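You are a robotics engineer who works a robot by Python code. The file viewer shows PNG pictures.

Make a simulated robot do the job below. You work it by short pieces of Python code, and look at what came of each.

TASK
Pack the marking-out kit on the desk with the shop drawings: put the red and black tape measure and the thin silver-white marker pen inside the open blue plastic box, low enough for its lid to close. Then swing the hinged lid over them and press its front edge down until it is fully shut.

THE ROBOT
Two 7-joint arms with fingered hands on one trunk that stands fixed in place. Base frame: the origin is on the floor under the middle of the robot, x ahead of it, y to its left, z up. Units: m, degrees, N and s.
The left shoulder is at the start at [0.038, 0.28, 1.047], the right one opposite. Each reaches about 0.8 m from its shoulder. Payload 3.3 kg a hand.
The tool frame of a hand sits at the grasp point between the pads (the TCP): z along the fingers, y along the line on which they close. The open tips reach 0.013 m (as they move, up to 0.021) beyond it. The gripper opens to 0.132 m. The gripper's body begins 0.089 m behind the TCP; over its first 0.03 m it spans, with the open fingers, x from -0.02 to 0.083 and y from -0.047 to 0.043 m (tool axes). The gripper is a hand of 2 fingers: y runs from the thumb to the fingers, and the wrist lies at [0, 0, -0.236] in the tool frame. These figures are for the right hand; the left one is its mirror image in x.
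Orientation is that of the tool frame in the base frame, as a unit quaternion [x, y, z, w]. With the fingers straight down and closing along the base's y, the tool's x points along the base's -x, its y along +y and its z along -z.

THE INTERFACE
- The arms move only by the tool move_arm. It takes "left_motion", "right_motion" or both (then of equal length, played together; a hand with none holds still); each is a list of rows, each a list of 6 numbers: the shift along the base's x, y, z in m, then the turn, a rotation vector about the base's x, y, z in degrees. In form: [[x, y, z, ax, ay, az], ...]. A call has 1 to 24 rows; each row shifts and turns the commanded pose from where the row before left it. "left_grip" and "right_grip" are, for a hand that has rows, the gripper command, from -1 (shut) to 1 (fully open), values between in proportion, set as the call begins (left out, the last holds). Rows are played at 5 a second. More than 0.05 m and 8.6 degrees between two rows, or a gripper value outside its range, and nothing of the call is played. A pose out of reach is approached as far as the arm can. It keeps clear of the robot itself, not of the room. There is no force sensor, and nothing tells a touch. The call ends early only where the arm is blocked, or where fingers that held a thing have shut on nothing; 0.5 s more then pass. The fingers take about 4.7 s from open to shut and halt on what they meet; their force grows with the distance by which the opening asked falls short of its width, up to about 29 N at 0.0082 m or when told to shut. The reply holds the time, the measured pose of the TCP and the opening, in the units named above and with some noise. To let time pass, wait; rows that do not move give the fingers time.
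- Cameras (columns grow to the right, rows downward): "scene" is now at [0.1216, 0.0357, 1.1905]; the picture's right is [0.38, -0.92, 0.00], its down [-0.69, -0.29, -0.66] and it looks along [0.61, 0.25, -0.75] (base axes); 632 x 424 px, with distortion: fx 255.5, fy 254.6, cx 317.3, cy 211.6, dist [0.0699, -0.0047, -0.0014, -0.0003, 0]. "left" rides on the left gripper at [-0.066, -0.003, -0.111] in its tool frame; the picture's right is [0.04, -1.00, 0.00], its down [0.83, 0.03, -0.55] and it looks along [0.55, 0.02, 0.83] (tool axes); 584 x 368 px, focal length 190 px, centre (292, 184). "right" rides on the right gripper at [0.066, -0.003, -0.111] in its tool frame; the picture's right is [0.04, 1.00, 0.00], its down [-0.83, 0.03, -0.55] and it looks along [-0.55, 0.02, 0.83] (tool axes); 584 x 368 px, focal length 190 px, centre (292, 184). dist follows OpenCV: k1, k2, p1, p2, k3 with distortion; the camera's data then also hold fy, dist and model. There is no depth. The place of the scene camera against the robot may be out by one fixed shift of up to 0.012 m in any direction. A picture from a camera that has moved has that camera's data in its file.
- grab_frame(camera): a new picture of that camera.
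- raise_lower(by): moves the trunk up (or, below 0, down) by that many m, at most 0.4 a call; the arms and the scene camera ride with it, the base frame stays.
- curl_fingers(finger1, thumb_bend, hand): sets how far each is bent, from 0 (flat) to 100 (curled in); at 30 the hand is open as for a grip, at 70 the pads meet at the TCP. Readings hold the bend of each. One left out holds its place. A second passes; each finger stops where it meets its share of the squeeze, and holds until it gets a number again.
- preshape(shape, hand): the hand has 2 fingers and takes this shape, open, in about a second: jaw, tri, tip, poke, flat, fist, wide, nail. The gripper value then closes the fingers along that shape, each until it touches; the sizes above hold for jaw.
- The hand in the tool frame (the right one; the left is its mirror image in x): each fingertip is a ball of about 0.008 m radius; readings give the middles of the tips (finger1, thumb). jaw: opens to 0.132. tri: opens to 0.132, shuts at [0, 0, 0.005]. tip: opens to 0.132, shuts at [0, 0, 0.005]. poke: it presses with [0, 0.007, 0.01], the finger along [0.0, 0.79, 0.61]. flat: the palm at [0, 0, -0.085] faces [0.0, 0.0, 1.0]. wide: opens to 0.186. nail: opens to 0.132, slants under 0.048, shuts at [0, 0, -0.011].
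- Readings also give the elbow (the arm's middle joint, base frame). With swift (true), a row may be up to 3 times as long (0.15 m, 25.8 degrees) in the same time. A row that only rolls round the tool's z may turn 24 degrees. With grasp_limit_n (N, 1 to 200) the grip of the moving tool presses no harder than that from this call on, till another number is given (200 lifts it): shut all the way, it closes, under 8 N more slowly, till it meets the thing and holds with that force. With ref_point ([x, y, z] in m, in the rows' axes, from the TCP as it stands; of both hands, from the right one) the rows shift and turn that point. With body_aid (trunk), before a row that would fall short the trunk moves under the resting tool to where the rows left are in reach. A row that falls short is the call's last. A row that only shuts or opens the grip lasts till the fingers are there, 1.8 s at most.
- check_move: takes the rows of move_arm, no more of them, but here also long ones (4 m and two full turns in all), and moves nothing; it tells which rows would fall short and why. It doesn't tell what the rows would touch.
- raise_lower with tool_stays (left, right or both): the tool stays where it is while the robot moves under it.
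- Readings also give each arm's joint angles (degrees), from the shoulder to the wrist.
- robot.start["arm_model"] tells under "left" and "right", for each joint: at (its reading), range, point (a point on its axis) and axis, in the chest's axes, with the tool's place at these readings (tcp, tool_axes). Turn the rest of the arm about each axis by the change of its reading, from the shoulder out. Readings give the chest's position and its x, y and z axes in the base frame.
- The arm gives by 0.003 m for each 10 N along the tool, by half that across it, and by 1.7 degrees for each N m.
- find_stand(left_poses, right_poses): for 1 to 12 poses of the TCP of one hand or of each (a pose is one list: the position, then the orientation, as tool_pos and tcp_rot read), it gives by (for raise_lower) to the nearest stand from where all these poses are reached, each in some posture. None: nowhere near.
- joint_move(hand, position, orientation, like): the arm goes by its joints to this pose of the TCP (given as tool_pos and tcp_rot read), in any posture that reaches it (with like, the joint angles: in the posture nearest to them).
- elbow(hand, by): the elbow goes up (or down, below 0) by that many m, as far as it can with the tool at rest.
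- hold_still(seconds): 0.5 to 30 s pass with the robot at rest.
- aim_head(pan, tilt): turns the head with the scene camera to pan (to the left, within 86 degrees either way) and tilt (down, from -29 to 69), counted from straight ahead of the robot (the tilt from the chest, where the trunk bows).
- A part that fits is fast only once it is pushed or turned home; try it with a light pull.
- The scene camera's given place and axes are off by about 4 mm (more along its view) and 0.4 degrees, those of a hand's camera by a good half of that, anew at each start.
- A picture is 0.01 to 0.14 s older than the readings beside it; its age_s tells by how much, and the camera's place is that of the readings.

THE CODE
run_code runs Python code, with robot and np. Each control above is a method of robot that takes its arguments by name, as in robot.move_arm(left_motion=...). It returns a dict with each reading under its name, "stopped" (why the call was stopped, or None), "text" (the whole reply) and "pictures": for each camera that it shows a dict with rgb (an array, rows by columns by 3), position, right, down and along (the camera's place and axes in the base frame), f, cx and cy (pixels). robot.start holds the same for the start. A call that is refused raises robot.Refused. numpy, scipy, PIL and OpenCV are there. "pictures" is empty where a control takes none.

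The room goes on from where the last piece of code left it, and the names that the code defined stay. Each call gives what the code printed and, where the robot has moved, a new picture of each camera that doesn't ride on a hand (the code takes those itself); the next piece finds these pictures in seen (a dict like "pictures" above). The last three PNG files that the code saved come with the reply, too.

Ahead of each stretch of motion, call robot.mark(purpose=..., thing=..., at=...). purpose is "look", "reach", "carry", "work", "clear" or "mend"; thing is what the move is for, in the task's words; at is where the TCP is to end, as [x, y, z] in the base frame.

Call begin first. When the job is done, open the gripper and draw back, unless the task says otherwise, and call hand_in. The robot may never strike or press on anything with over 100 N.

Request:
begin()

```text
The code runs in /workdir/runs/start0.
clock: 0.0
left_tool_pos: [0.2561, 0.3194, 0.9977]
left_tcp_rot: [0.0, 1.0, -0.001, 0.0]
left_grip_width: 0.1317
left_shape: jaw
left_bend: [30.0, 30.0]
left_fingertips: [[-0.0002, 0.0739, 0.0043], [0.0002, -0.0748, 0.0054]]
left_joint angles: [5.2, 142.4, 38.0, 128.6, -67.4, 58.7, -109.4]
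left_elbow: [0.0623, 0.4418, 1.2878]
right_tool_pos: [0.2785, 0.053, 1.0863]
right_tcp_rot: [0.0, 1.0, -0.001, -0.001]
right_grip_width: 0.1318
right_shape: jaw
right_bend: [30.0, 30.0]
right_fingertips: [[0.0001, 0.0741, 0.0047], [0.0, -0.0739, 0.0052]]
right_joint angles: [155.8, -20.4, -130.4, 52.0, 68.5, 100.9, -149.9]
right_elbow: [0.1853, -0.157, 1.2685]
trunk travel left (down, up): [-0.33, 0.431]
chest position: [0.0207, 0.0023, 1.0489]
chest axes: [[0.9959, -0.0006, -0.0909], [0.0004, 1.0, -0.0018], [0.0909, 0.0018, 0.9959]]
head pan, tilt: [22.6, 48.3]
at 0 s; pictures: scene
```

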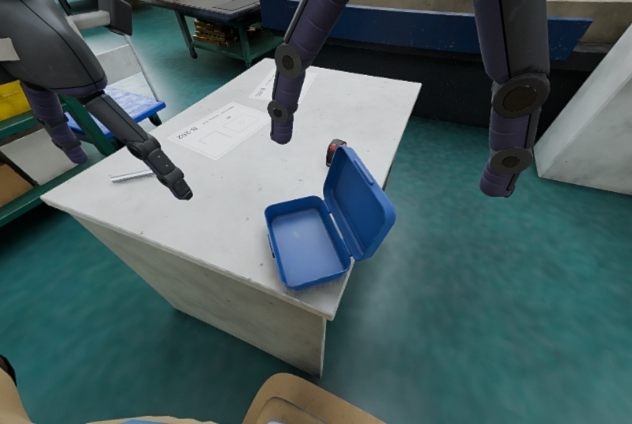

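```python
import numpy as np, cv2, json
from PIL import Image
print({k:v for k,v in robot.start.items() if k not in ('pictures',)})
P={}
for c in ['scene','left','right']:
    r=robot.grab_frame(camera=c)
    p=r['pictures'][c]; P[c]=p
    print(c,{k:v for k,v in p.items() if k!='rgb'})
    Image.fromarray(p['rgb']).resize((p['rgb'].shape[1]*2,p['rgb'].shape[0]*2),Image.LANCZOS).save(f'{c}0.png')
```

```text
{'stopped': None, 'text': 'clock: 0.0\nleft_tool_pos: [0.2561, 0.3194, 0.9977]\nleft_tcp_rot: [0.0, 1.0, -0.001, 0.0]\nleft_grip_width: 0.1317\nleft_shape: jaw\nleft_bend: [30.0, 30.0]\nleft_fingertips: [[-0.0002, 0.0739, 0.0043], [0.0002, -0.0748, 0.0054]]\nleft_joint angles: [5.2, 142.4, 38.0, 128.6, -67.4, 58.7, -109.4]\nleft_elbow: [0.0623, 0.4418, 1.2878]\nright_tool_pos: [0.2785, 0.053, 1.0863]\nright_tcp_rot: [0.0, 1.0, -0.001, -0.001]\nright_grip_width: 0.1318\nright_shape: jaw\nright_bend: [30.0, 30.0]\nright_fingertips: [[0.0001, 0.0741, 0.0047], [0.0, -0.0739, 0.0052]]\nright_joint angles: [155.8, -20.4, -130.4, 52.0, 68.5, 100.9, -149.9]\nright_elbow: [0.1853, -0.157, 1.2685]\ntrunk travel left (down, up): [-0.33, 0.431]\nchest position: [0.0207, 0.0023, 1.0489]\nchest axes: [[0.9959, -0.0006, -0.0909], [0.0004, 1.0, -0.0018], [0.0909, 0.0018, 0.9959]]\nhead pan, tilt: [22.6, 48.3]', 'clock': 0.0, 'left_tool_pos': [0.2561, 0.3194, 0.9977], 'left_tcp_rot': [0.0, 1.0, -0.001, 0.0], 'left_grip_width': 0.1317, 'left_shape': 'jaw', 'left_bend': [30.0, 30.0], 'left_fingertips': [[-0.0002, 0.0739, 0.0043], [0.0002, -0.0748, 0.0054]], 'left_joint angles': [5.2, 142.4, 38.0, 128.6, -67.4, 58.7, -109.4], 'left_elbow': [0.0623, 0.4418, 1.2878], 'right_tool_pos': [0.2785, 0.053, 1.0863], 'right_tcp_rot': [0.0, 1.0, -0.001, -0.001], 'right_grip_width': 0.1318, 'right_shape':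 'jaw', 'right_bend': [30.0, 30.0], 'right_fingertips': [[0.0001, 0.0741, 0.0047], [0.0, -0.0739, 0.0052]], 'right_joint angles': [155.8, -20.4, -130.4, 52.0, 68.5, 100.9, -149.9], 'right_elbow': [0.1853, -0.157, 1.2685], 'trunk travel left (down, up)': [-0.33, 0.431], 'chest position': [0.0207, 0.0023, 1.0489], 'chest axes': [[0.9959, -0.0006, -0.0909], [0.0004, 1.0, -0.0018], [0.0909, 0.0018, 0.9959]], 'head pan, tilt': [22.6, 48.3], 'arm_model': {'left': {'at': [5.25, 142.42, 38.03, 128.63, -67.4, 58.68, -109.35], 'range': [[-66.0, 170.0], [-23.0, 147.0], [-147.0, 147.0], [2.0, 144.0], [-84.0, 84.0], [-115.0, 115.0], [-172.0, 172.0]], 'point': [[0.0171, 0.2122, 0.0011], [0.0171, 0.2783, 0.0013], [0.0105, 0.3314, 0.0703], [0.0165, 0.4416, 0.244], [0.1532, 0.2956, 0.2409], [0.2134, 0.3157, 0.2096], [0.2185, 0.3159, 0.1548]], 'axis': [[0.0002, -1.0, -0.0018], [0.9956, 0.0, 0.0942], [0.0747, -0.6085, -0.7901], [0.6585, 0.6251, -0.4191], [-0.4092, -0.1701, -0.8965], [-0.3301, 0.9435, -0.0283], [-0.0927, -0.0025, 0.9957]], 'slides': [False, False, False, False, False, False, False], 'tcp': [0.2353, 0.3163, -0.0257], 'tool_axes': [[-0.9957, 0.0001, -0.0927], [-0.0002, 1.0, 0.0025], [0.0927, 0.0025, -0.9957]]}, 'right': {'at': [155.8, -20.38, -130.37, 52.03, 68.54, 100.93, -149.89], 'range': [[-66.0, 170.0], [-23.0, 147.0], [-147.0, 147.0], [2.0, 144.0], [-84.0, 84.0], [-115.0, 115.0], [-172.0, 172.0]], 'point': [[0.0171, -0.2161, 0.0004], [0.0171, -0.2822, 0.0002], [0.0505, -0.2519, 0.0751], [0.142, -0.1609, 0.2354], [0.2641, -0.0117, 0.2889], [0.2281, 0.0483, 0.2992], [0.2332, 0.0485, 0.2444]], 'axis': [[0.0002, -1.0, -0.0018], [0.9132, 0.0009, -0.4075], [0.3819, 0.3468, 0.8567], [-0.7878, 0.6068, 0.1056], [0.0038, -0.1667, 0.986], [-0.8614, -0.5013, -0.0815], [0.0926, 0.0026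, -0.9957]], 'slides': [False, False, False, False, False, False, False], 'tcp': [0.25, 0.049, 0.0638], 'tool_axes': [[-0.9957, 0.0003, -0.0926], [0.0001, 1.0, 0.0026], [0.0926, 0.0026, -0.9957]]}}}
scene {'position': array([0.1216, 0.0357, 1.1905]), 'right': array([ 3.840e-01, -9.233e-01,  7.000e-04]), 'down': array([-0.6914, -0.288 , -0.6626]), 'along': array([ 0.612,  0.254, -0.749]), 'f': 255.5, 'cx': 317.3, 'cy': 211.6, 'fy': 254.6, 'dist': array([ 0.0699, -0.0047, -0.0014, -0.0003,  0.    ]), 'model': 'radial', 'age_s': 0.029}
left {'position': array([0.3215, 0.3179, 1.109 ]), 'right': array([-4.030e-02, -9.991e-01,  5.000e-04]), 'down': array([-0.8326,  0.0339,  0.553 ]), 'along': array([-0.5525,  0.022 , -0.8332]), 'f': 189.9, 'cx': 292.0, 'cy': 184.0, 'age_s': 0.029}
right {'position': array([0.2134, 0.049 , 1.1965]), 'right': array([-0.0412,  0.9992, -0.0022]), 'down': array([0.8328, 0.0356, 0.5525]), 'along': array([ 0.5521,  0.0209, -0.8335]), 'f': 189.9, 'cx': 292.0, 'cy': 184.0, 'age_s': 0.031}
at 0 s; pictures: scene0.png, left0.png, right0.png
```

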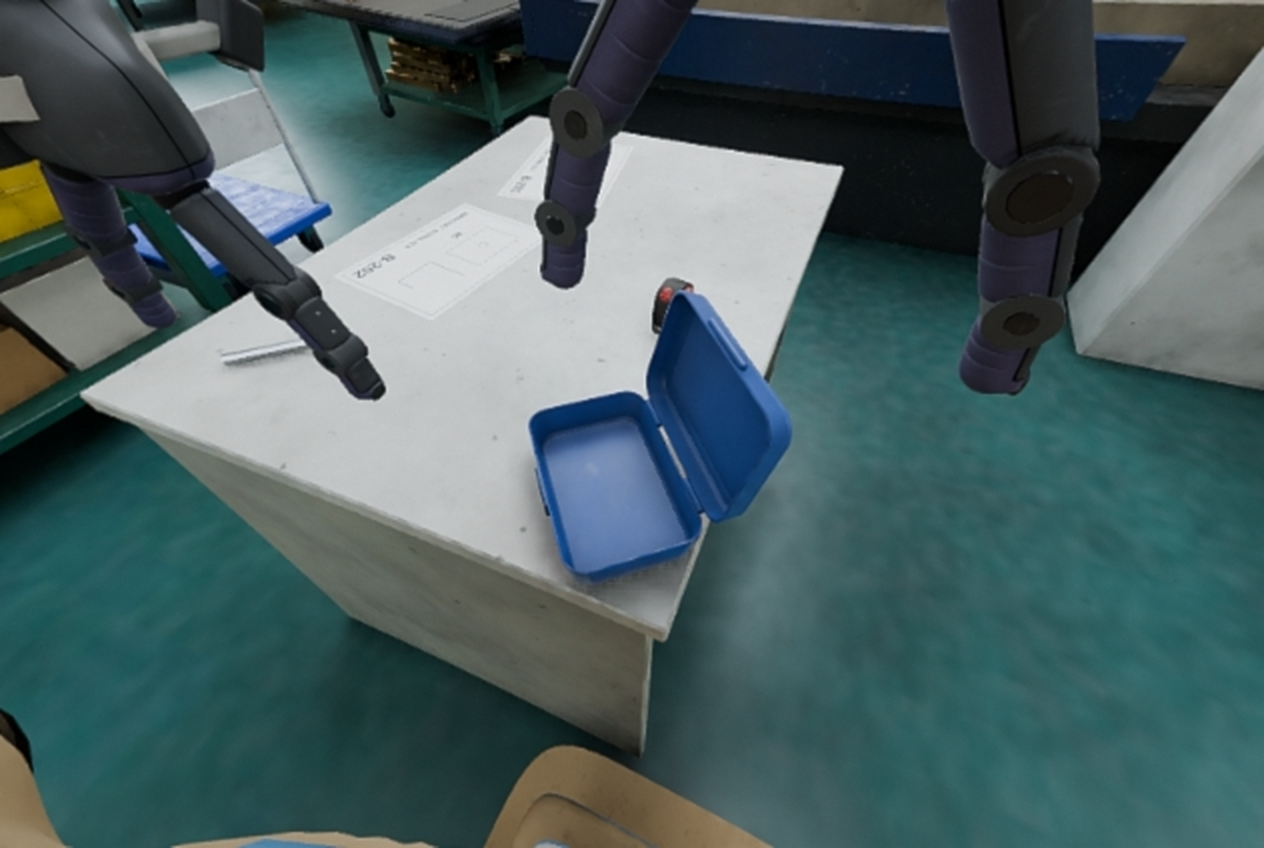

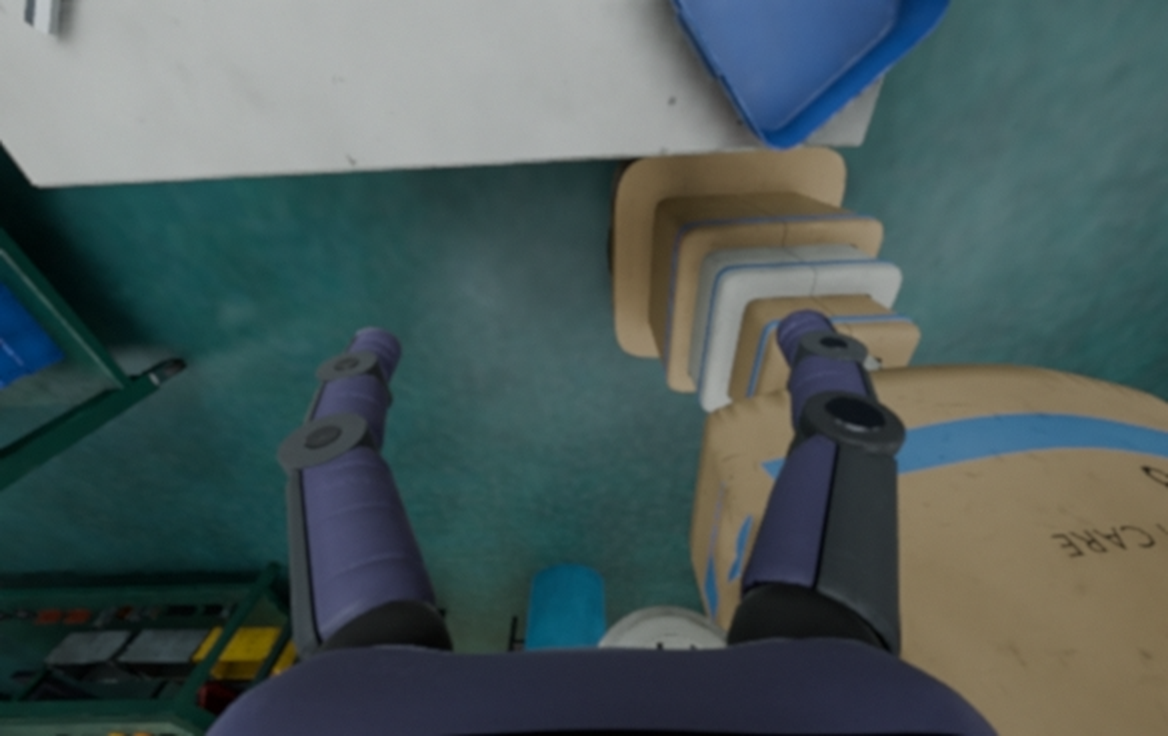

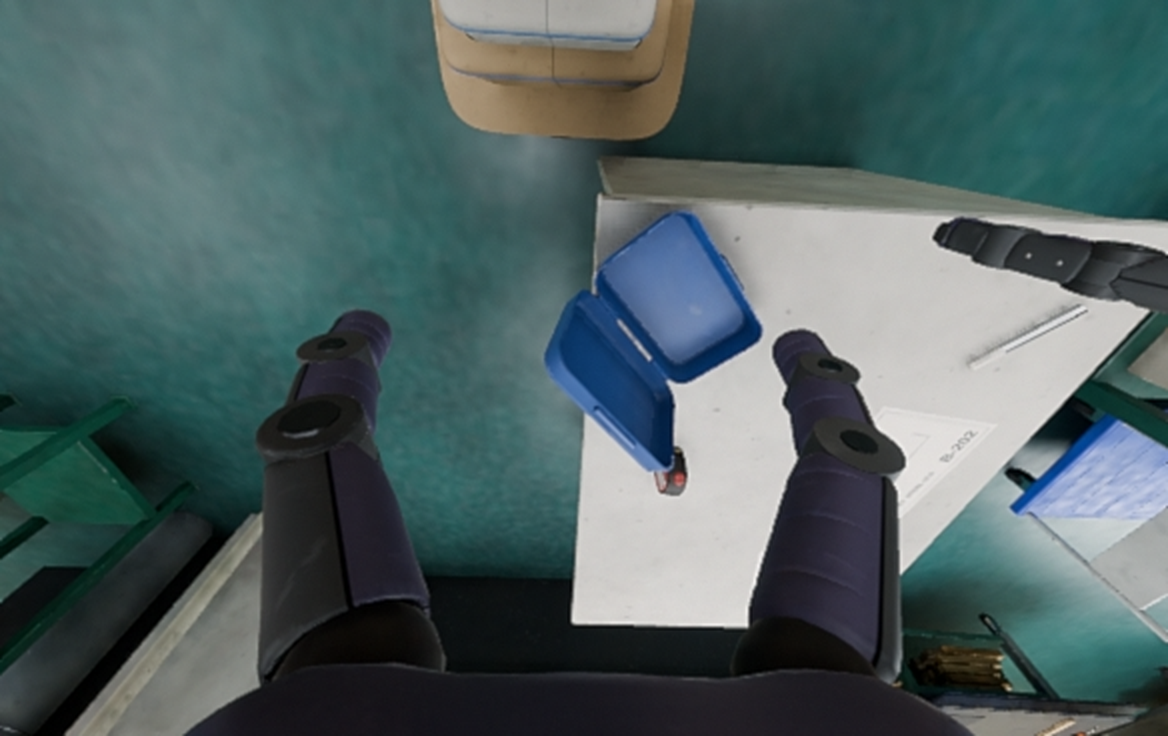

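```python
from scipy.spatial.transform import Rotation as Rot
def ray(p,u,v):
    if 'dist' in p and p['dist'] is not None:
        K=np.array([[p['f'],0,p['cx']],[0,p['fy'],p['cy']],[0,0,1]])
        x,y=cv2.undistortPoints(np.array([[[u,v]]],float),K,np.array(p['dist'],float))[0,0]
    else:
        x=(u-p['cx'])/p['f']; y=(v-p['cy'])/p['f']
    d=x*np.array(p['right'])+y*np.array(p['down'])+np.array(p['along'])
    return np.array(p['position']),d/np.linalg.norm(d)
def proj(p,X):
    X=np.atleast_2d(X).astype(float)-p['position']
    c=np.stack([X@p['right'],X@p['down'],X@p['along']],1)
    if 'dist' in p and p['dist'] is not None:
        K=np.array([[p['f'],0,p['cx']],[0,p['fy'],p['cy']],[0,0,1]])
        return cv2.projectPoints(c,np.zeros(3),np.zeros(3),K,np.array(p['dist'],float))[0][:,0]
    return np.stack([p['f']*c[:,0]/c[:,2]+p['cx'],p['f']*c[:,1]/c[:,2]+p['cy']],1)
def onz(p,u,v,z):
    o,d=ray(p,u,v); return o+d*(z-o[2])/d[2]
def tri(obs):
    A=np.zeros((3,3));b=np.zeros(3);R=[]
    for p,u,v in obs:
        o,d=ray(p,u,v);M=np.eye(3)-np.outer(d,d);A+=M;b+=M@o;R.append((o,M))
    X=np.linalg.solve(A,b)
    return X.round(4),[round(float(np.linalg.norm(M@(X-o))),4) for o,M in R]
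def crop(p,x0,y0,x1,y1,s,name,grid=10,pts=None):
    im=cv2.resize(p['rgb'][y0:y1,x0:x1],None,fx=s,fy=s,interpolation=cv2.INTER_CUBIC).copy()
    if grid:
        for x in range((x0//grid+1)*grid,x1,grid):
            X=int((x-x0+.5)*s); cv2.line(im,(X,0),(X,8),(255,255,0),1)
            if x%(2*grid)==0: cv2.putText(im,str(x),(X-12,20),0,.4,(255,60,0),1)
        for y in range((y0//grid+1)*grid,y1,grid):
            Y=int((y-y0+.5)*s); cv2.line(im,(0,Y),(8,Y),(255,255,0),1)
            if y%(2*grid)==0: cv2.putText(im,str(y),(10,Y+4),0,.4,(255,60,0),1)
    if pts is not None:
        for u,v in pts:
            cv2.circle(im,(int((u-x0+.5)*s),int((v-y0+.5)*s)),2,(255,255,0),-1)
    Image.fromarray(im).save(name)
S,L,Rr=P['scene'],P['left'],P['right']
print('near right corner',tri([(S,666/2,633/2),(L,862/2,143/2),(Rr,598/2,195/2)]))
print('near left corner',tri([(S,82/2,393/2),(L,35/2,186/2)]))
print('spot',tri([(S,523/2,529/2),(L,672/2,101/2),(Rr,738/2,239/2)]))
print('spot2',tri([(S,283/2,466/2),(L,352/2,161/2)]))
print('far right',tri([(S,843/2,167/2),(Rr,572/2,624/2)]))
crop(S,250,125,410,305,6,'a.png')
crop(Rr,260,90,400,260,6,'b.png')
crop(Rr,470,130,570,200,8,'c.png')
```

```text
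near right corner (array([0.2895, 0.07  , 0.7125]), [0.004, 0.0021, 0.0025])
near left corner (array([0.2894, 0.8154, 0.7301]), [0.0016, 0.0016])
spot (array([0.3291, 0.2439, 0.7189]), [0.003, 0.0005, 0.0027])
spot2 (array([0.2958, 0.5272, 0.7231]), [0.0007, 0.0007])
far right (array([1.5317, 0.0684, 0.6492]), [0.0041, 0.0041])
at 0 s; pictures: a.png, b.png, c.png
```

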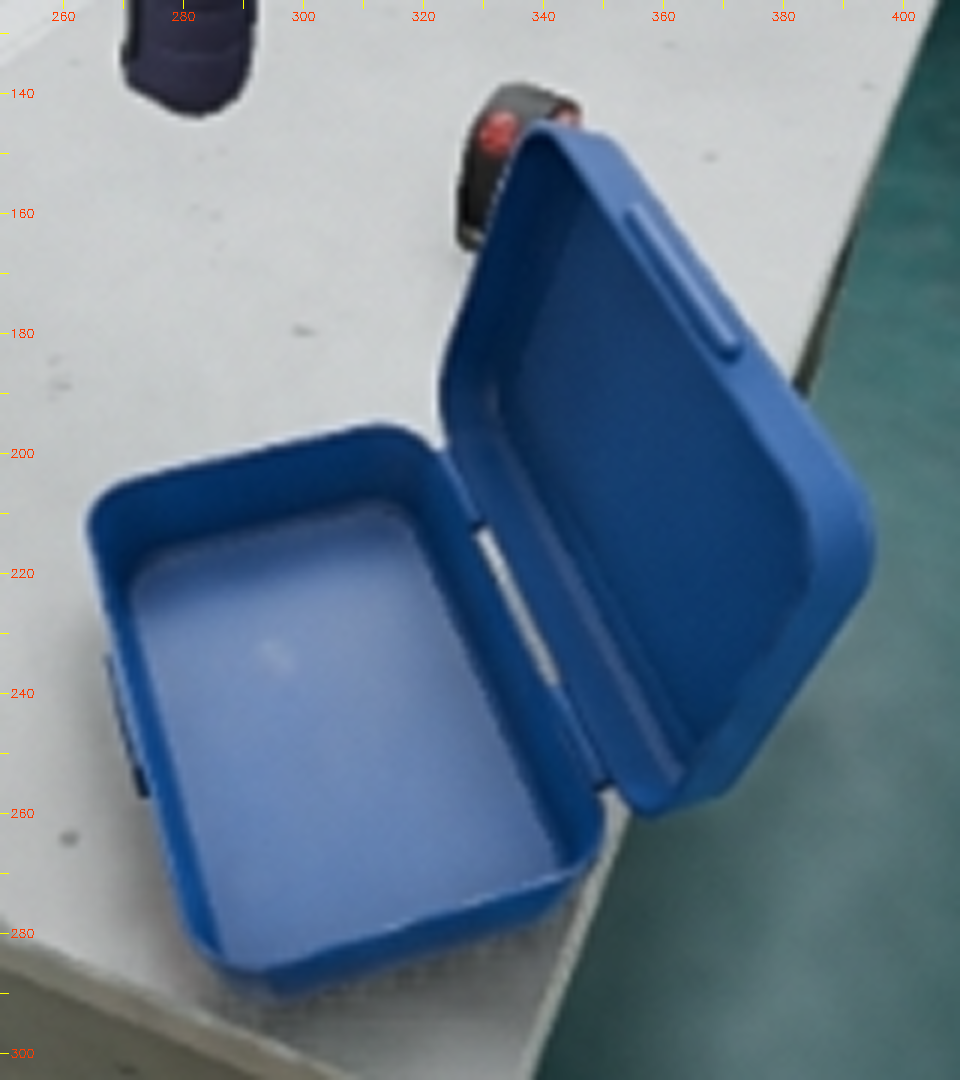

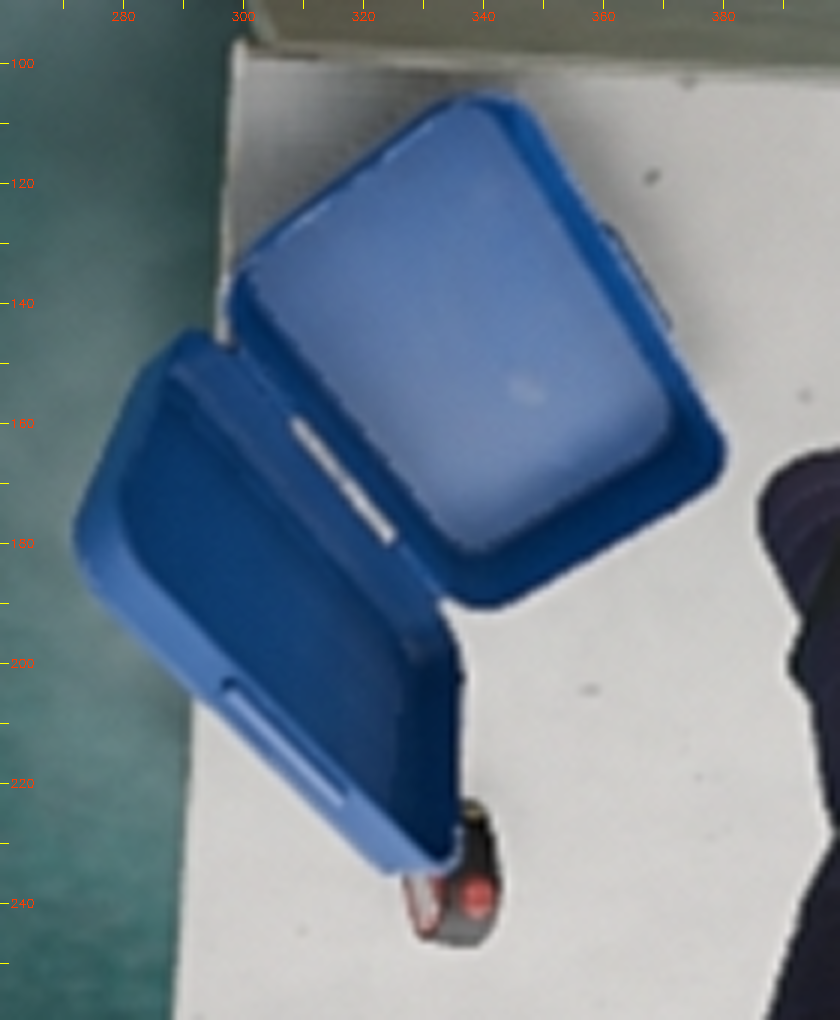

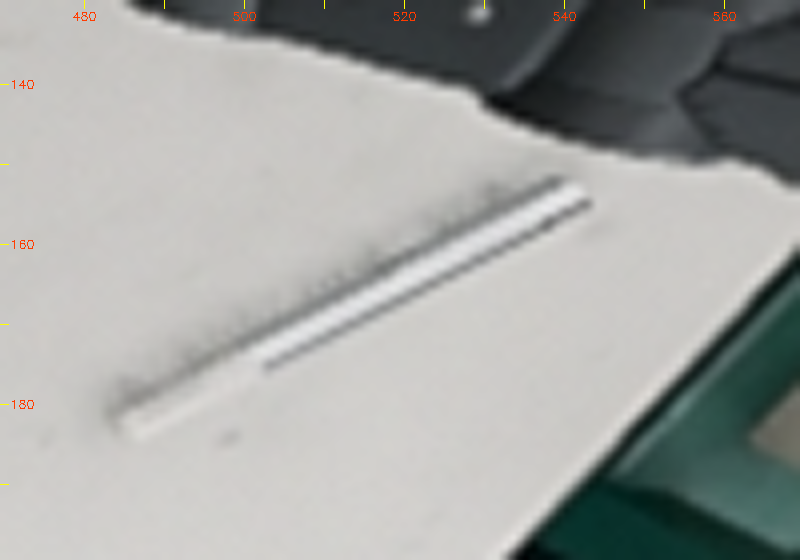

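```python
crop(L,320,0,490,90,6,'a.png')
crop(L,0,0,60,40,12,'c.png')
crop(S,95,155,175,200,10,'b.png')
print('spot',tri([(S,261,264.2),(L,336,50),(Rr,368.2,119)]), tri([(L,336,50),(Rr,368.2,119)]))
zd=0.72
for n,(u,v) in dict(a=(541.5,153),b=(485,182.5),c=(501.5,174.5)).items(): print('pen',n,onz(Rr,u,v,zd+.006))
print('pen end',tri([(Rr,541.5,153),(L,20,14),(S,111,179)]))
print('button',tri([(S,332.3,146.5),(Rr,339,239)]))
print('tape front',onz(S,327.5,166,zd),onz(Rr,338,223,zd))
print('hinge gap',tri([(S,329.8,212.8),(Rr,324.5,179.3)]),tri([(S,341.7,238.5),(Rr,308.8,159.5)]))
print('tab',tri([(S,355,158.5),(Rr,316.5,223)]),tri([(S,372,182.5),(Rr,297,204)]))
```

```text
spot (array([0.3292, 0.2438, 0.7179]), [0.0041, 0.0007, 0.0034]) (array([0.3306, 0.2423, 0.7143]), [0.0009, 0.0009])
pen a [0.39722644 0.72327416 0.726     ]
pen b [0.49546993 0.6292871  0.726     ]
pen c [0.46673979 0.6600028  0.726     ]
pen end (array([0.3936, 0.7186, 0.7332]), [0.0037, 0.0018, 0.0022])
button (array([0.7074, 0.229 , 0.7709]), [0.0041, 0.0041])
tape front [0.68168727 0.23613062 0.72      ] [0.68499847 0.22771276 0.72      ]
hinge gap (array([0.4869, 0.1526, 0.7534]), [0.0037, 0.0037]) (array([0.4257, 0.1033, 0.7592]), [0.0038, 0.0038])
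tab (array([0.5084, 0.1171, 0.8998]), [0.0034, 0.0034]) (array([0.4589, 0.0718, 0.8973]), [0.0032, 0.0032])
at 0 s; pictures: a.png, c.png, b.png
```

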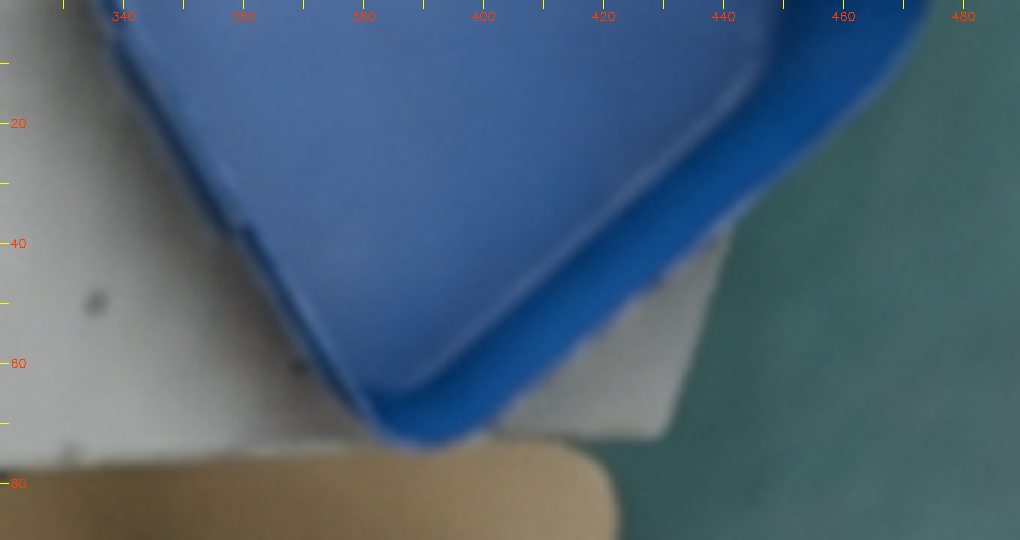

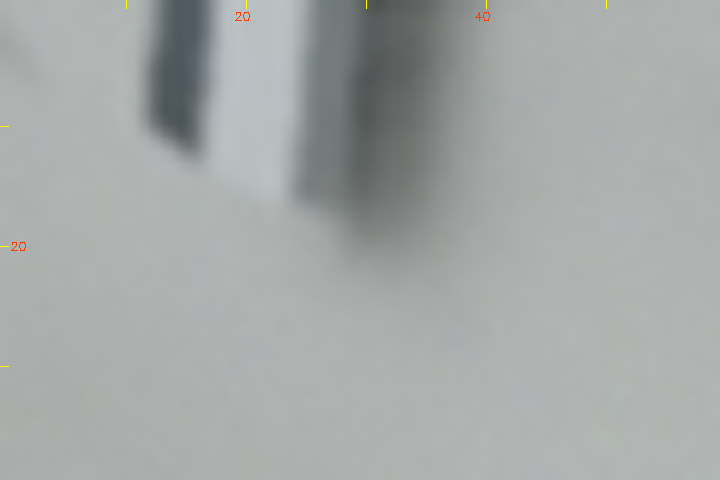

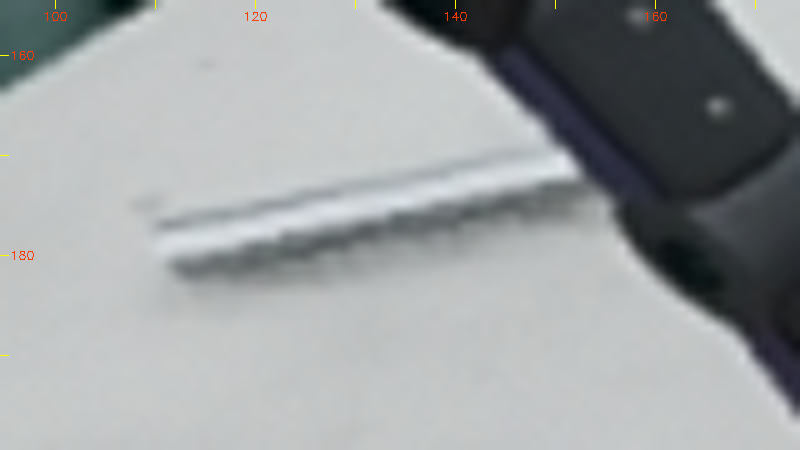

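```python
def grab(c,n=1):
    ims=[]
    for i in range(n):
        r=robot.grab_frame(camera=c); p=r['pictures'][c]; ims.append(p['rgb'].astype(float))
    p=dict(p); p['rgb']=np.mean(ims,0).round().astype(np.uint8); return p
S=grab('scene',6); Rr=grab('right',6); L=grab('left',4)
S0,R0,L0=S,Rr,L
crop(S,315,130,360,175,20,'a.png',grid=5)
crop(Rr,315,212,355,255,20,'b.png',grid=5)
def quat(z,y):
    z=np.array(z,float);z/=np.linalg.norm(z);y=np.array(y,float);y-=z*(y@z);y/=np.linalg.norm(y)
    return Rot.from_matrix(np.stack([np.cross(y,z),y,z],1)).as_quat()
T=[0.715,0.225,0.752]
for hand in ['left','right']:
  for name,z,y in [('down y',[0,0,-1],[0,1,0]),('down x',[0,0,-1],[1,0,0]),('tiltL',[0,-1,-1],[1,0,0]),('tiltL-',[0,-1,-1],[-1,0,0]),('tiltR',[0,1,-1],[1,0,0]),('tiltR-',[0,1,-1],[-1,0,0]),('fwd',[1,0,-1],[0,1,0]),('fwd-',[1,0,-1],[0,-1,0])]:
    r=robot.find_stand(**{hand+'_poses':[T+list(quat(z,y))]})
    print(hand,name,r['text'])
```

```text
left down y by: None
left down x by: None
left tiltL by: None
left tiltL- by: None
left tiltR by: None
left tiltR- by: None
left fwd by: -0.2
left fwd- by: -0.2
right down y by: None
right down x by: None
right tiltL by: None
right tiltL- by: None
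right tiltR by: None
right tiltR- by: None
right fwd by: None
right fwd- by: None
at 0 s; pictures: scene, a.png, b.png
```

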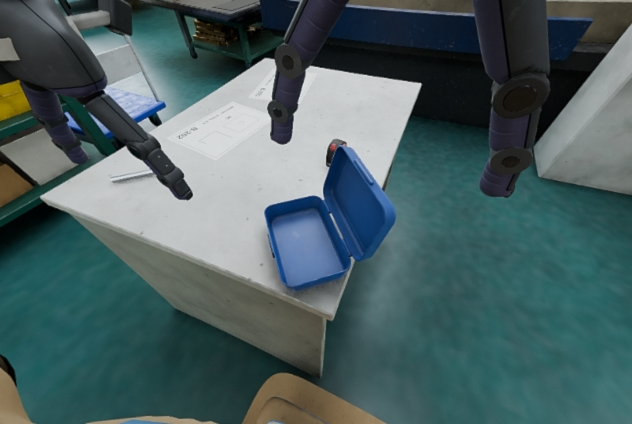

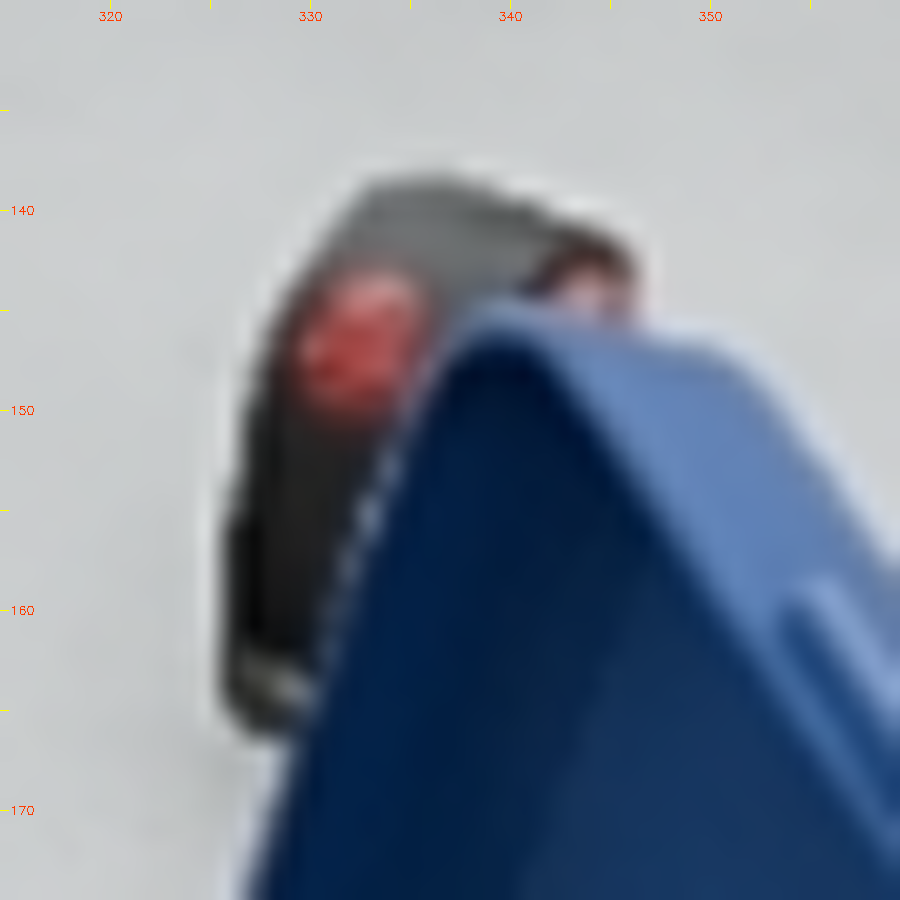

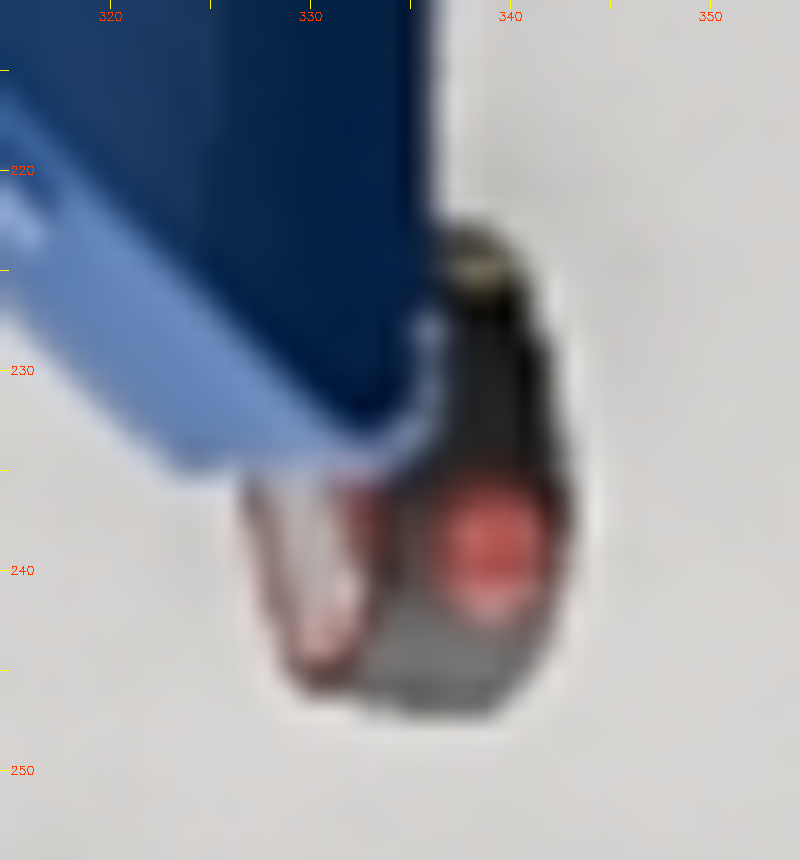

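```python
from scipy.optimize import least_squares
def blue_contour(p,roi):
    im=p['rgb'].astype(float); s=4
    x0,y0,x1,y1=roi
    im=cv2.resize(im[y0:y1,x0:x1],None,fx=s,fy=s,interpolation=cv2.INTER_CUBIC)
    m=((im[...,2]-im[...,1])>18).astype(np.uint8)
    cs,_=cv2.findContours(m,cv2.RETR_EXTERNAL,cv2.CHAIN_APPROX_NONE)
    c=max(cs,key=cv2.contourArea)[:,0].astype(float)
    return (c+.5)/s-.5+[x0,y0]
def rrect(Lx,W,r,n=12,m=30):
    pts=[]
    cs=[(Lx/2-r,W/2-r),(-Lx/2+r,W/2-r),(-Lx/2+r,-W/2+r),(Lx/2-r,-W/2+r)]
    for i,c in enumerate(cs):
        for a in np.linspace(i*90,i*90+90,n): pts.append([c[0]+r*np.cos(np.radians(a)),c[1]+r*np.sin(np.radians(a))])
    pts.append(pts[0]); return np.array(pts)
def dpoly(q,poly):
    q=np.array(q,float);a=poly[:-1];b=poly[1:];ab=b-a
    t=np.clip(((q[:,None]-a)*ab).sum(2)/((ab**2).sum(1)+1e-12),0,1)
    return np.linalg.norm(q[:,None]-(a+t[...,None]*ab),axis=2).min(1)
def adj(p,d):
    q=dict(p);R=Rot.from_rotvec(d[3:6]);q['position']=p['position']+d[:3]
    for k in('right','down','along'):q[k]=R.apply(p[k])
    return q
def boxcurves(b):
    cx,cy,yaw,Lx,W,r,zr,ang,hl,gap=b
    e1=np.array([np.cos(yaw),np.sin(yaw),0]);e2=np.array([-np.sin(yaw),np.cos(yaw),0]);ez=np.array([0,0,1.])
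    rr=rrect(Lx,W,r);C=np.array([cx,cy,zr])
    rim=C+rr[:,:1]*e1+rr[:,1:]*e2
    H=C-e2*(W/2+gap);a=np.cos(ang)*e2+np.sin(ang)*ez;n=-np.sin(ang)*e2+np.cos(ang)*ez
    lr=H+rr[:,:1]*e1+(rr[:,1:]+W/2+gap)*a
    return rim,lr,lr+n*hl
rimS=[(264,211),(268,205.7),(280,202),(300,197.2),(313,195),(320,197),(266,224),(276,264),(280,278),(290,286),(305,282.5),(325,276),(342,270.5),(349,264),(331,217.5),(339.5,236)]
rimR=[(297.5,138),(303,131),(318,118),(332,106.7),(340,104.7),(347,107.5),(355,119.5),(375,152),(380.5,164),(378,171.5),(362,181),(345,190),(338,191),(311,160),(324,176.5)]
rimL=[(391,74),(381,70),(370,54),(403,68.5),(420,54),(450,28),(466,14),(474,2),(338,2)]
lrS=[(323,188),(328,170),(334,152),(339,146),(345,150),(360,174),(377,200),(383.5,211),(383,221),(373,239),(364,255),(358,260),(333,216),(341.5,234)]
lrR=[(336.5,205),(336,222),(333,233.5),(326,230),(302,204),(284,186),(280,175),(283,163),(289,148),(310,163),(322,178)]
ltS=[(351,147.5),(365,165),(385,193),(393,205),(395,217),(385,236),(372,255)]
ltR=[(323,234.5),(310,223),(285,198),(274,186),(272,178),(277,165),(283,152)]
ptsobs=[[('S',261,264.2),('L',335.5,50),('R',368.2,119)],[('S',141.5,233),('L',175.7,80.3)],[('S',300,179.7),('R',357.7,204.3)],[('S',247,218.7),('R',393.6,155.3)],[('S',368,150.7),('R',309.7,244.5)],[('S',41,196.5),('L',17.3,92.8)],[('S',333,316),('L',430,72.3),('R',298.7,98)]]
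def res(x):
    cams={'S':adj(S0,x[11:17]),'L':adj(L0,x[17:23]),'R':adj(R0,x[23:29])}
    rim,lr,lt=boxcurves(x[:10]);o=[]
    for c,q,cv_ in [('S',rimS,rim),('R',rimR,rim),('L',rimL,rim),('S',lrS,lr),('R',lrR,lr),('S',ltS,lt),('R',ltR,lt)]:
        o+=list(dpoly(q,proj(cams[c],cv_))/0.7)
    for i,ob in enumerate(ptsobs):
        X=np.r_[x[29+2*i:31+2*i],x[10]]
        for c,u,v in ob:o+=list((proj(cams[c],X)[0]-[u,v])/0.5)
    o+=list(x[11:14]/0.008)+list(x[14:17]/0.007)+list(x[17:20]/0.0025)+list(x[20:23]/0.004)+list(x[23:26]/0.0025)+list(x[26:29]/0.004)
    return np.array(o)
x0=np.r_[0.41,0.18,np.radians(40),0.19,0.135,0.02,0.76,np.radians(105),0.025,0.003,0.72,np.zeros(18),np.concatenate([onz(S0,*ob[0][1:],0.72)[:2] for ob in ptsobs])]
so=least_squares(res,x0,loss='soft_l1',x_scale=0.01)
x=so.x;np.set_printoptions(precision=4,suppress=True,linewidth=150)
sd=np.sqrt(np.diag(np.linalg.inv(so.jac.T@so.jac)))
print(x[:11],np.degrees(x[[2,7]]),'\nsd',sd[:11],'\n',x[11:29].reshape(3,6),so.cost)
BOX=x[:10].copy();dS=x[11:17].copy();dL=x[17:23].copy();dR=x[23:29].copy()
Sa,La,Ra=adj(S0,dS),adj(L0,dL),adj(R0,dR)
crop(S0,250,125,410,305,6,'a.png',pts=proj(Sa,np.vstack(boxcurves(BOX))))
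print('button',tri([(Sa,332.5,146.5),(Ra,339,239)]),'hook',tri([(Sa,328,163.5),(Ra,338.3,224.8)]), onz(Sa,328,166.3,x[10]),onz(Ra,338,222.5,x[10]))
for n,(u,v) in dict(a=(541.5,153),b=(485,182.5)).items(): print('pen',n,onz(Ra,u,v,x[10]+.006))
```

```text
[0.4063 0.1793 0.7175 0.209  0.1383 0.0261 0.7607 1.8229 0.0209 0.0036 0.7164] [ 41.1077 104.4467] 
sd [0.003  0.0025 0.006  0.0032 0.0021 0.0016 0.0058 0.0095 0.0008 0.0008 0.0066] 
 [[ 0.0032 -0.0058  0.0005 -0.0007  0.0018  0.005 ]
 [ 0.0005 -0.0002 -0.0002 -0.0043 -0.     -0.0065]
 [-0.0008  0.0006  0.0001  0.0019  0.0003  0.0029]] 21.215923629758713
button (array([0.7009, 0.2263, 0.7759]), [0.0005, 0.0005]) hook (array([0.6863, 0.2319, 0.7261]), [0.0009, 0.0009]) [0.6858 0.2323 0.7164] [0.6851 0.2317 0.7164]
pen a [0.3963 0.7325 0.7224]
pen b [0.4958 0.6375 0.7224]
at 0 s; pictures: a.png
```

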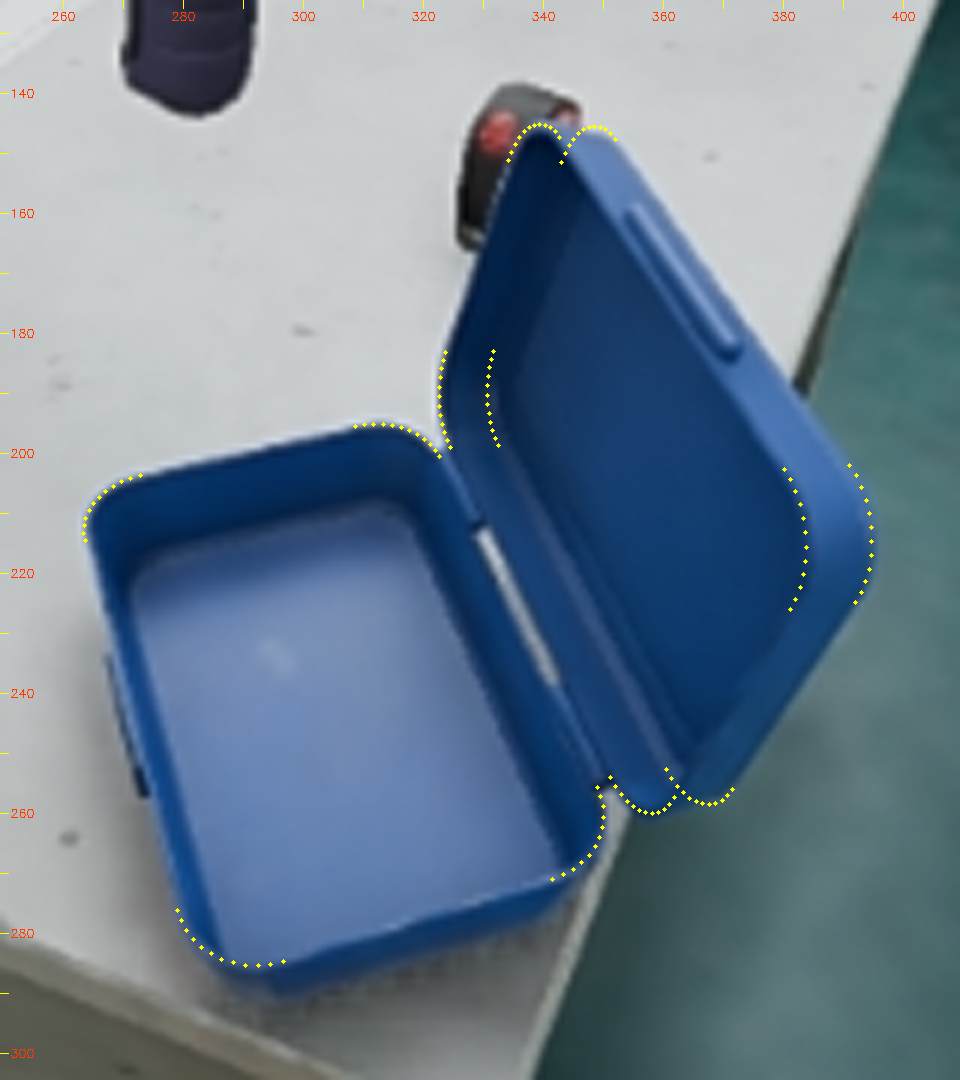

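```python
def ori(head,pitch,roll=0):
    # fingers point along heading, pitch below horizontal; roll 0: y to the left of the heading
    h,p=np.radians([head,pitch])
    z=np.array([np.cos(p)*np.cos(h),np.cos(p)*np.sin(h),-np.sin(p)]);y=np.array([-np.sin(h),np.cos(h),0])
    return Rot.from_matrix(np.stack([np.cross(y,z),y,z],1))*Rot.from_euler('z',roll,degrees=True)
def pose(p,R): return [float(v) for v in list(p)+list(R.as_quat())]
T=[0.715,0.222,0.756]
for pt in (20,25,30,35,40,45,50,55,60):
    print(pt,robot.find_stand(left_poses=[pose(T,ori(-20,pt))])['text'])
for hd in (-90,-49,-20,0,15,30,41):
    print('place',hd,[robot.find_stand(left_poses=[pose(T,ori(-20,35)),pose([0.44,0.2,0.755],ori(hd,35,ro))])['text'] for ro in(90,-90)])
for hd in (-44,136):
    print('pen',hd,robot.find_stand(left_poses=[pose([0.446,0.685,0.71],ori(hd,90))])['text'])
print(robot.find_stand(left_poses=[pose([0.39,0.18,0.72],ori(41,90))])['text'],robot.find_stand(left_poses=[pose([0.39,0.18,0.72],ori(-139,90))])['text'])
for xx in (0.52,0.54,0.56,0.58,0.6,0.62,0.64): print(xx,robot.find_stand(left_poses=[pose([xx,0.28,0.70],ori(0,90))])['text'])
```

```text
20 by: -0.2
25 by: -0.2
30 by: -0.2
35 by: -0.2
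40 by: -0.2
45 by: -0.2
50 by: -0.2
55 by: -0.2
60 by: None
place -90 ['by: -0.2', 'by: -0.2']
place -49 ['by: -0.2', 'by: -0.2']
place -20 ['by: 0.0', 'by: 0.0']
place 0 ['by: 0.0', 'by: 0.0']
place 15 ['by: 0.0', 'by: 0.0']
place 30 ['by: None', 'by: None']
place 41 ['by: None', 'by: None']
pen -44 by: None
pen 136 by: None
by: 0.0 by: 0.0
0.52 by: -0.2
0.54 by: -0.2
0.56 by: -0.2
0.58 by: -0.1
0.6 by: -0.2
0.62 by: None
0.64 by: None
at 0 s; pictures: scene
```

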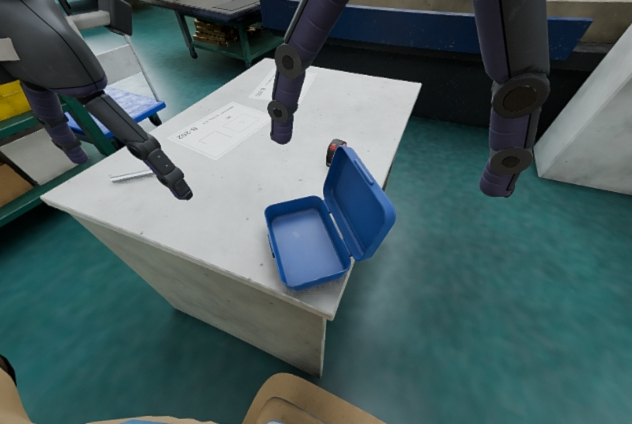

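```python
AM=robot.start['arm_model']
def fk(hand,q,ch):
    m=AM[hand];R=np.eye(3);t=np.zeros(3);pts=[]
    for i in range(7):
        p=np.array(m['point'][i]);a=np.array(m['axis'][i]);a=a/np.linalg.norm(a)
        pts.append(R@p+t)
        Ri=Rot.from_rotvec(a*np.radians(q[i]-m['at'][i])).as_matrix()
        t=R@(p-Ri@p)+t;R=R@Ri
    C,A=ch;A=np.array(A).T
    return C+A@(R@np.array(m['tcp'])+t),A@R@np.array(m['tool_axes']).T,[C+A@p for p in pts]
def chest(r): return np.array(r['chest position']),np.array(r['chest axes'])
st=robot.start;ch0=chest(st)
for h in('left','right'):
    p,R,pts=fk(h,st[h+'_joint angles'],ch0);print(p,st[h+'_tool_pos'],np.array(pts))
for e in (2,5,10,15,20,30,40,144):
    q=list(st['left_joint angles']);q[3]=e;pts=fk('left',q,ch0)[2];print(e,np.linalg.norm(pts[5]-pts[1]))
PEN=np.array([0.446,0.685,0.71])
for lean in (3,6,9,12,15,20,25):
    R=Rot.from_rotvec(np.radians(lean)*np.array([np.cos(np.radians(-44)),np.sin(np.radians(-44)),0]))*ori(-44,90)
    print(lean,R.as_matrix()[:,2],robot.find_stand(left_poses=[pose(PEN,R)])['text'])
```

```text
[0.2528 0.3184 1.0012] [0.2561, 0.3194, 0.9977] [[0.0379 0.2145 1.0481]
 [0.038  0.2806 1.0481]
 [0.0377 0.3338 1.1173]
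 [0.0597 0.4444 1.2895]
 [0.1956 0.2984 1.2743]
 [0.2527 0.3184 1.2375]
 [0.2527 0.3185 1.1825]]
[0.2756 0.0514 1.0896] [0.2785, 0.053, 1.0863] [[ 0.0377 -0.2138  1.0481]
 [ 0.0376 -0.2799  1.0481]
 [ 0.0777 -0.2495  1.1195]
 [ 0.1834 -0.1582  1.2707]
 [ 0.31   -0.009   1.3126]
 [ 0.2752  0.0511  1.326 ]
 [ 0.2753  0.0512  1.271 ]]
2 0.5214283130613959
5 0.5224946639289704
10 0.5235009358348398
15 0.5235418411805322
20 0.5226172954125239
30 0.5178815686606281
40 0.5093332987899256
144 0.23182234795883538
3 [ 0.0364  0.0376 -0.9986] by: None
6 [ 0.0726  0.0752 -0.9945] by: -0.2
9 [ 0.1087  0.1125 -0.9877] by: -0.1
12 [ 0.1444  0.1496 -0.9781] by: -0.2
15 [ 0.1798  0.1862 -0.9659] by: -0.2
20 [ 0.2376  0.246  -0.9397] by: -0.2
25 [ 0.2936  0.304  -0.9063] by: -0.2
at 0 s; pictures: scene
```

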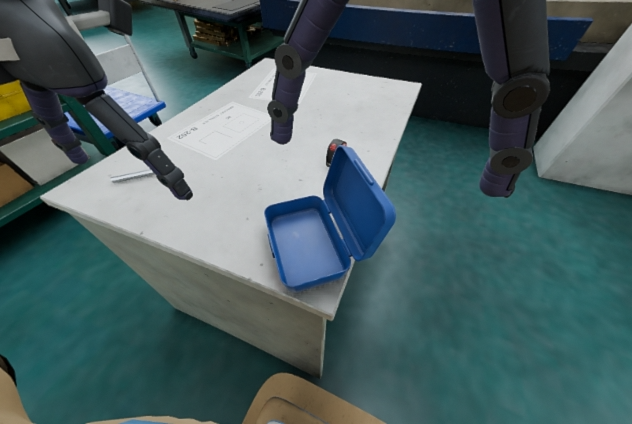

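```python
from scipy.interpolate import CubicSpline, PchipInterpolator
from scipy.spatial.transform import Slerp, RotationSpline
last=robot.grab_frame(camera='scene')
def cur(hand): return np.array(last[hand+'_tool_pos']),Rot.from_quat(last[hand+'_tcp_rot'])
def path(hand,wps,n=None,v=0.035,w=6.5,start=None,ease=True):
    p0,R0_=start or cur(hand)
    ps=np.array([p0]+[np.array(p,float) for p,_ in wps]);Rs=Rot.concatenate([R0_]+[R for _,R in wps])
    d=np.maximum(np.linalg.norm(np.diff(ps,axis=0),axis=1)/v,np.degrees((Rs[1:]*Rs[:-1].inv()).magnitude())/w)+1e-6
    t=np.r_[0,np.cumsum(d)]
    if n is None:n=int(min(24,max(2,np.ceil(t[-1]*1.3))))
    u=np.linspace(0,1,n+1)
    s=(0.45*u+0.55*(3*u**2-2*u**3)) if ease else u
    tt=np.clip(s*t[-1],0,t[-1])
    P_=PchipInterpolator(t,ps)(tt);Q=Slerp(t,Rs)(tt)
    rows=np.c_[np.diff(P_,axis=0),np.degrees((Q[1:]*Q[:-1].inv()).as_rotvec())]
    return rows.round(5).tolist(),P_,Q
def show(r,hands=('left',)):
    global last; last=r
    print('t',r['clock'],'stopped',r['stopped'])
    for h in hands: print(h,r[h+'_tool_pos'],r[h+'_tcp_rot'],'w',r[h+'_grip_width'],r[h+'_bend'],r[h+'_fingertips'],'q',r[h+'_joint angles'],'elbow',r[h+'_elbow'])
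    print('chest',r['chest position'],r['chest axes'][0])
def gv(w): return float(np.clip(w/0.132*2-1,-1,1))
rows,_,_=path('left',[([0.56,0.28,1.03],ori(-20,45))])
print(len(rows),np.abs(rows).max(0))
print(robot.check_move(left_motion=rows)['text'])
```

```text
Traceback (most recent call last):
  File "code8", line 24, in <module>
    rows,_,_=path('left',[([0.56,0.28,1.03],ori(-20,45))])
             ~~~~^^^^^^^^^^^^^^^^^^^^^^^^^^^^^^^^^^^^^^^^^
  File "code8", line 7, in path
    p0,R0_=start or cur(hand)
                    ~~~^^^^^^
  File "code8", line 5, in cur
    def cur(hand): return np.array(last[hand+'_tool_pos']),Rot.from_quat(last[hand+'_tcp_rot'])
                                   ~~~~^^^^^^^^^^^^^^^^^^
KeyError: 'left_tool_pos'
at 0 s; pictures: none, as the robot has not moved
```

```python
last=robot.start
rows,_,_=path('left',[([0.56,0.28,1.03],ori(-20,45))])
print(len(rows),np.abs(rows).max(0))
print(robot.check_move(left_motion=rows)['text'])
```

```text
12 [0.0321 0.0042 0.0034 0.8179 4.7051 1.9974]
every row is in reach
left fingertips at the last pose, as now bent (base frame): [[0.587, 0.348, 1.028], [0.536, 0.208, 1.028]]
at 0 s; pictures: scene
```

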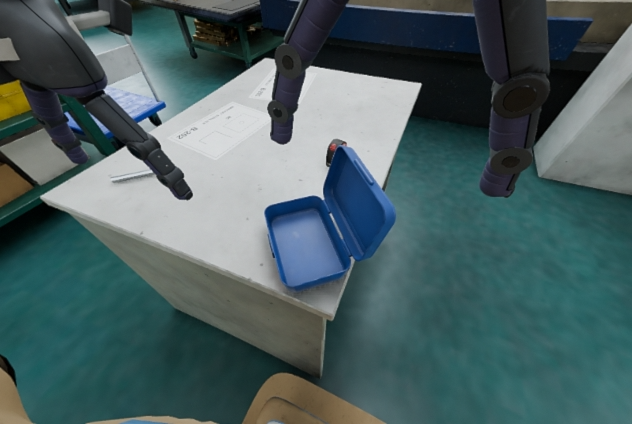

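```python
tgt=[0.56,0.29,1.03]
rows,_,_=path('left',[(tgt,ori(-20,45))])
robot.mark(purpose='reach',thing='red and black tape measure',at=tgt)
show(robot.move_arm(left_motion=rows,left_grip=gv(0.08)))
L1=grab('left',5);S1=grab('scene',5);R1=grab('right',5)
crop(L1,0,0,584,368,2,'a.png',grid=20)
crop(S1,90,150,200,200,8,'b.png')
```

```text
t 3.6 stopped None
left [0.5587, 0.2897, 1.0317] [0.16, 0.911, -0.066, 0.373] w 0.0778 [46.0, 47.0] [[0.0006, 0.047, 0.0054], [0.0, -0.0485, 0.0037]] q [-24.5, 138.8, 43.5, 99.7, -42.1, 15.0, -136.8] elbow [0.1714, 0.4592, 1.2375]
chest [0.0219, 0.0023, 1.0466] [0.9958, -0.0002, -0.092]
at 4 s; pictures: scene, a.png, b.png
```

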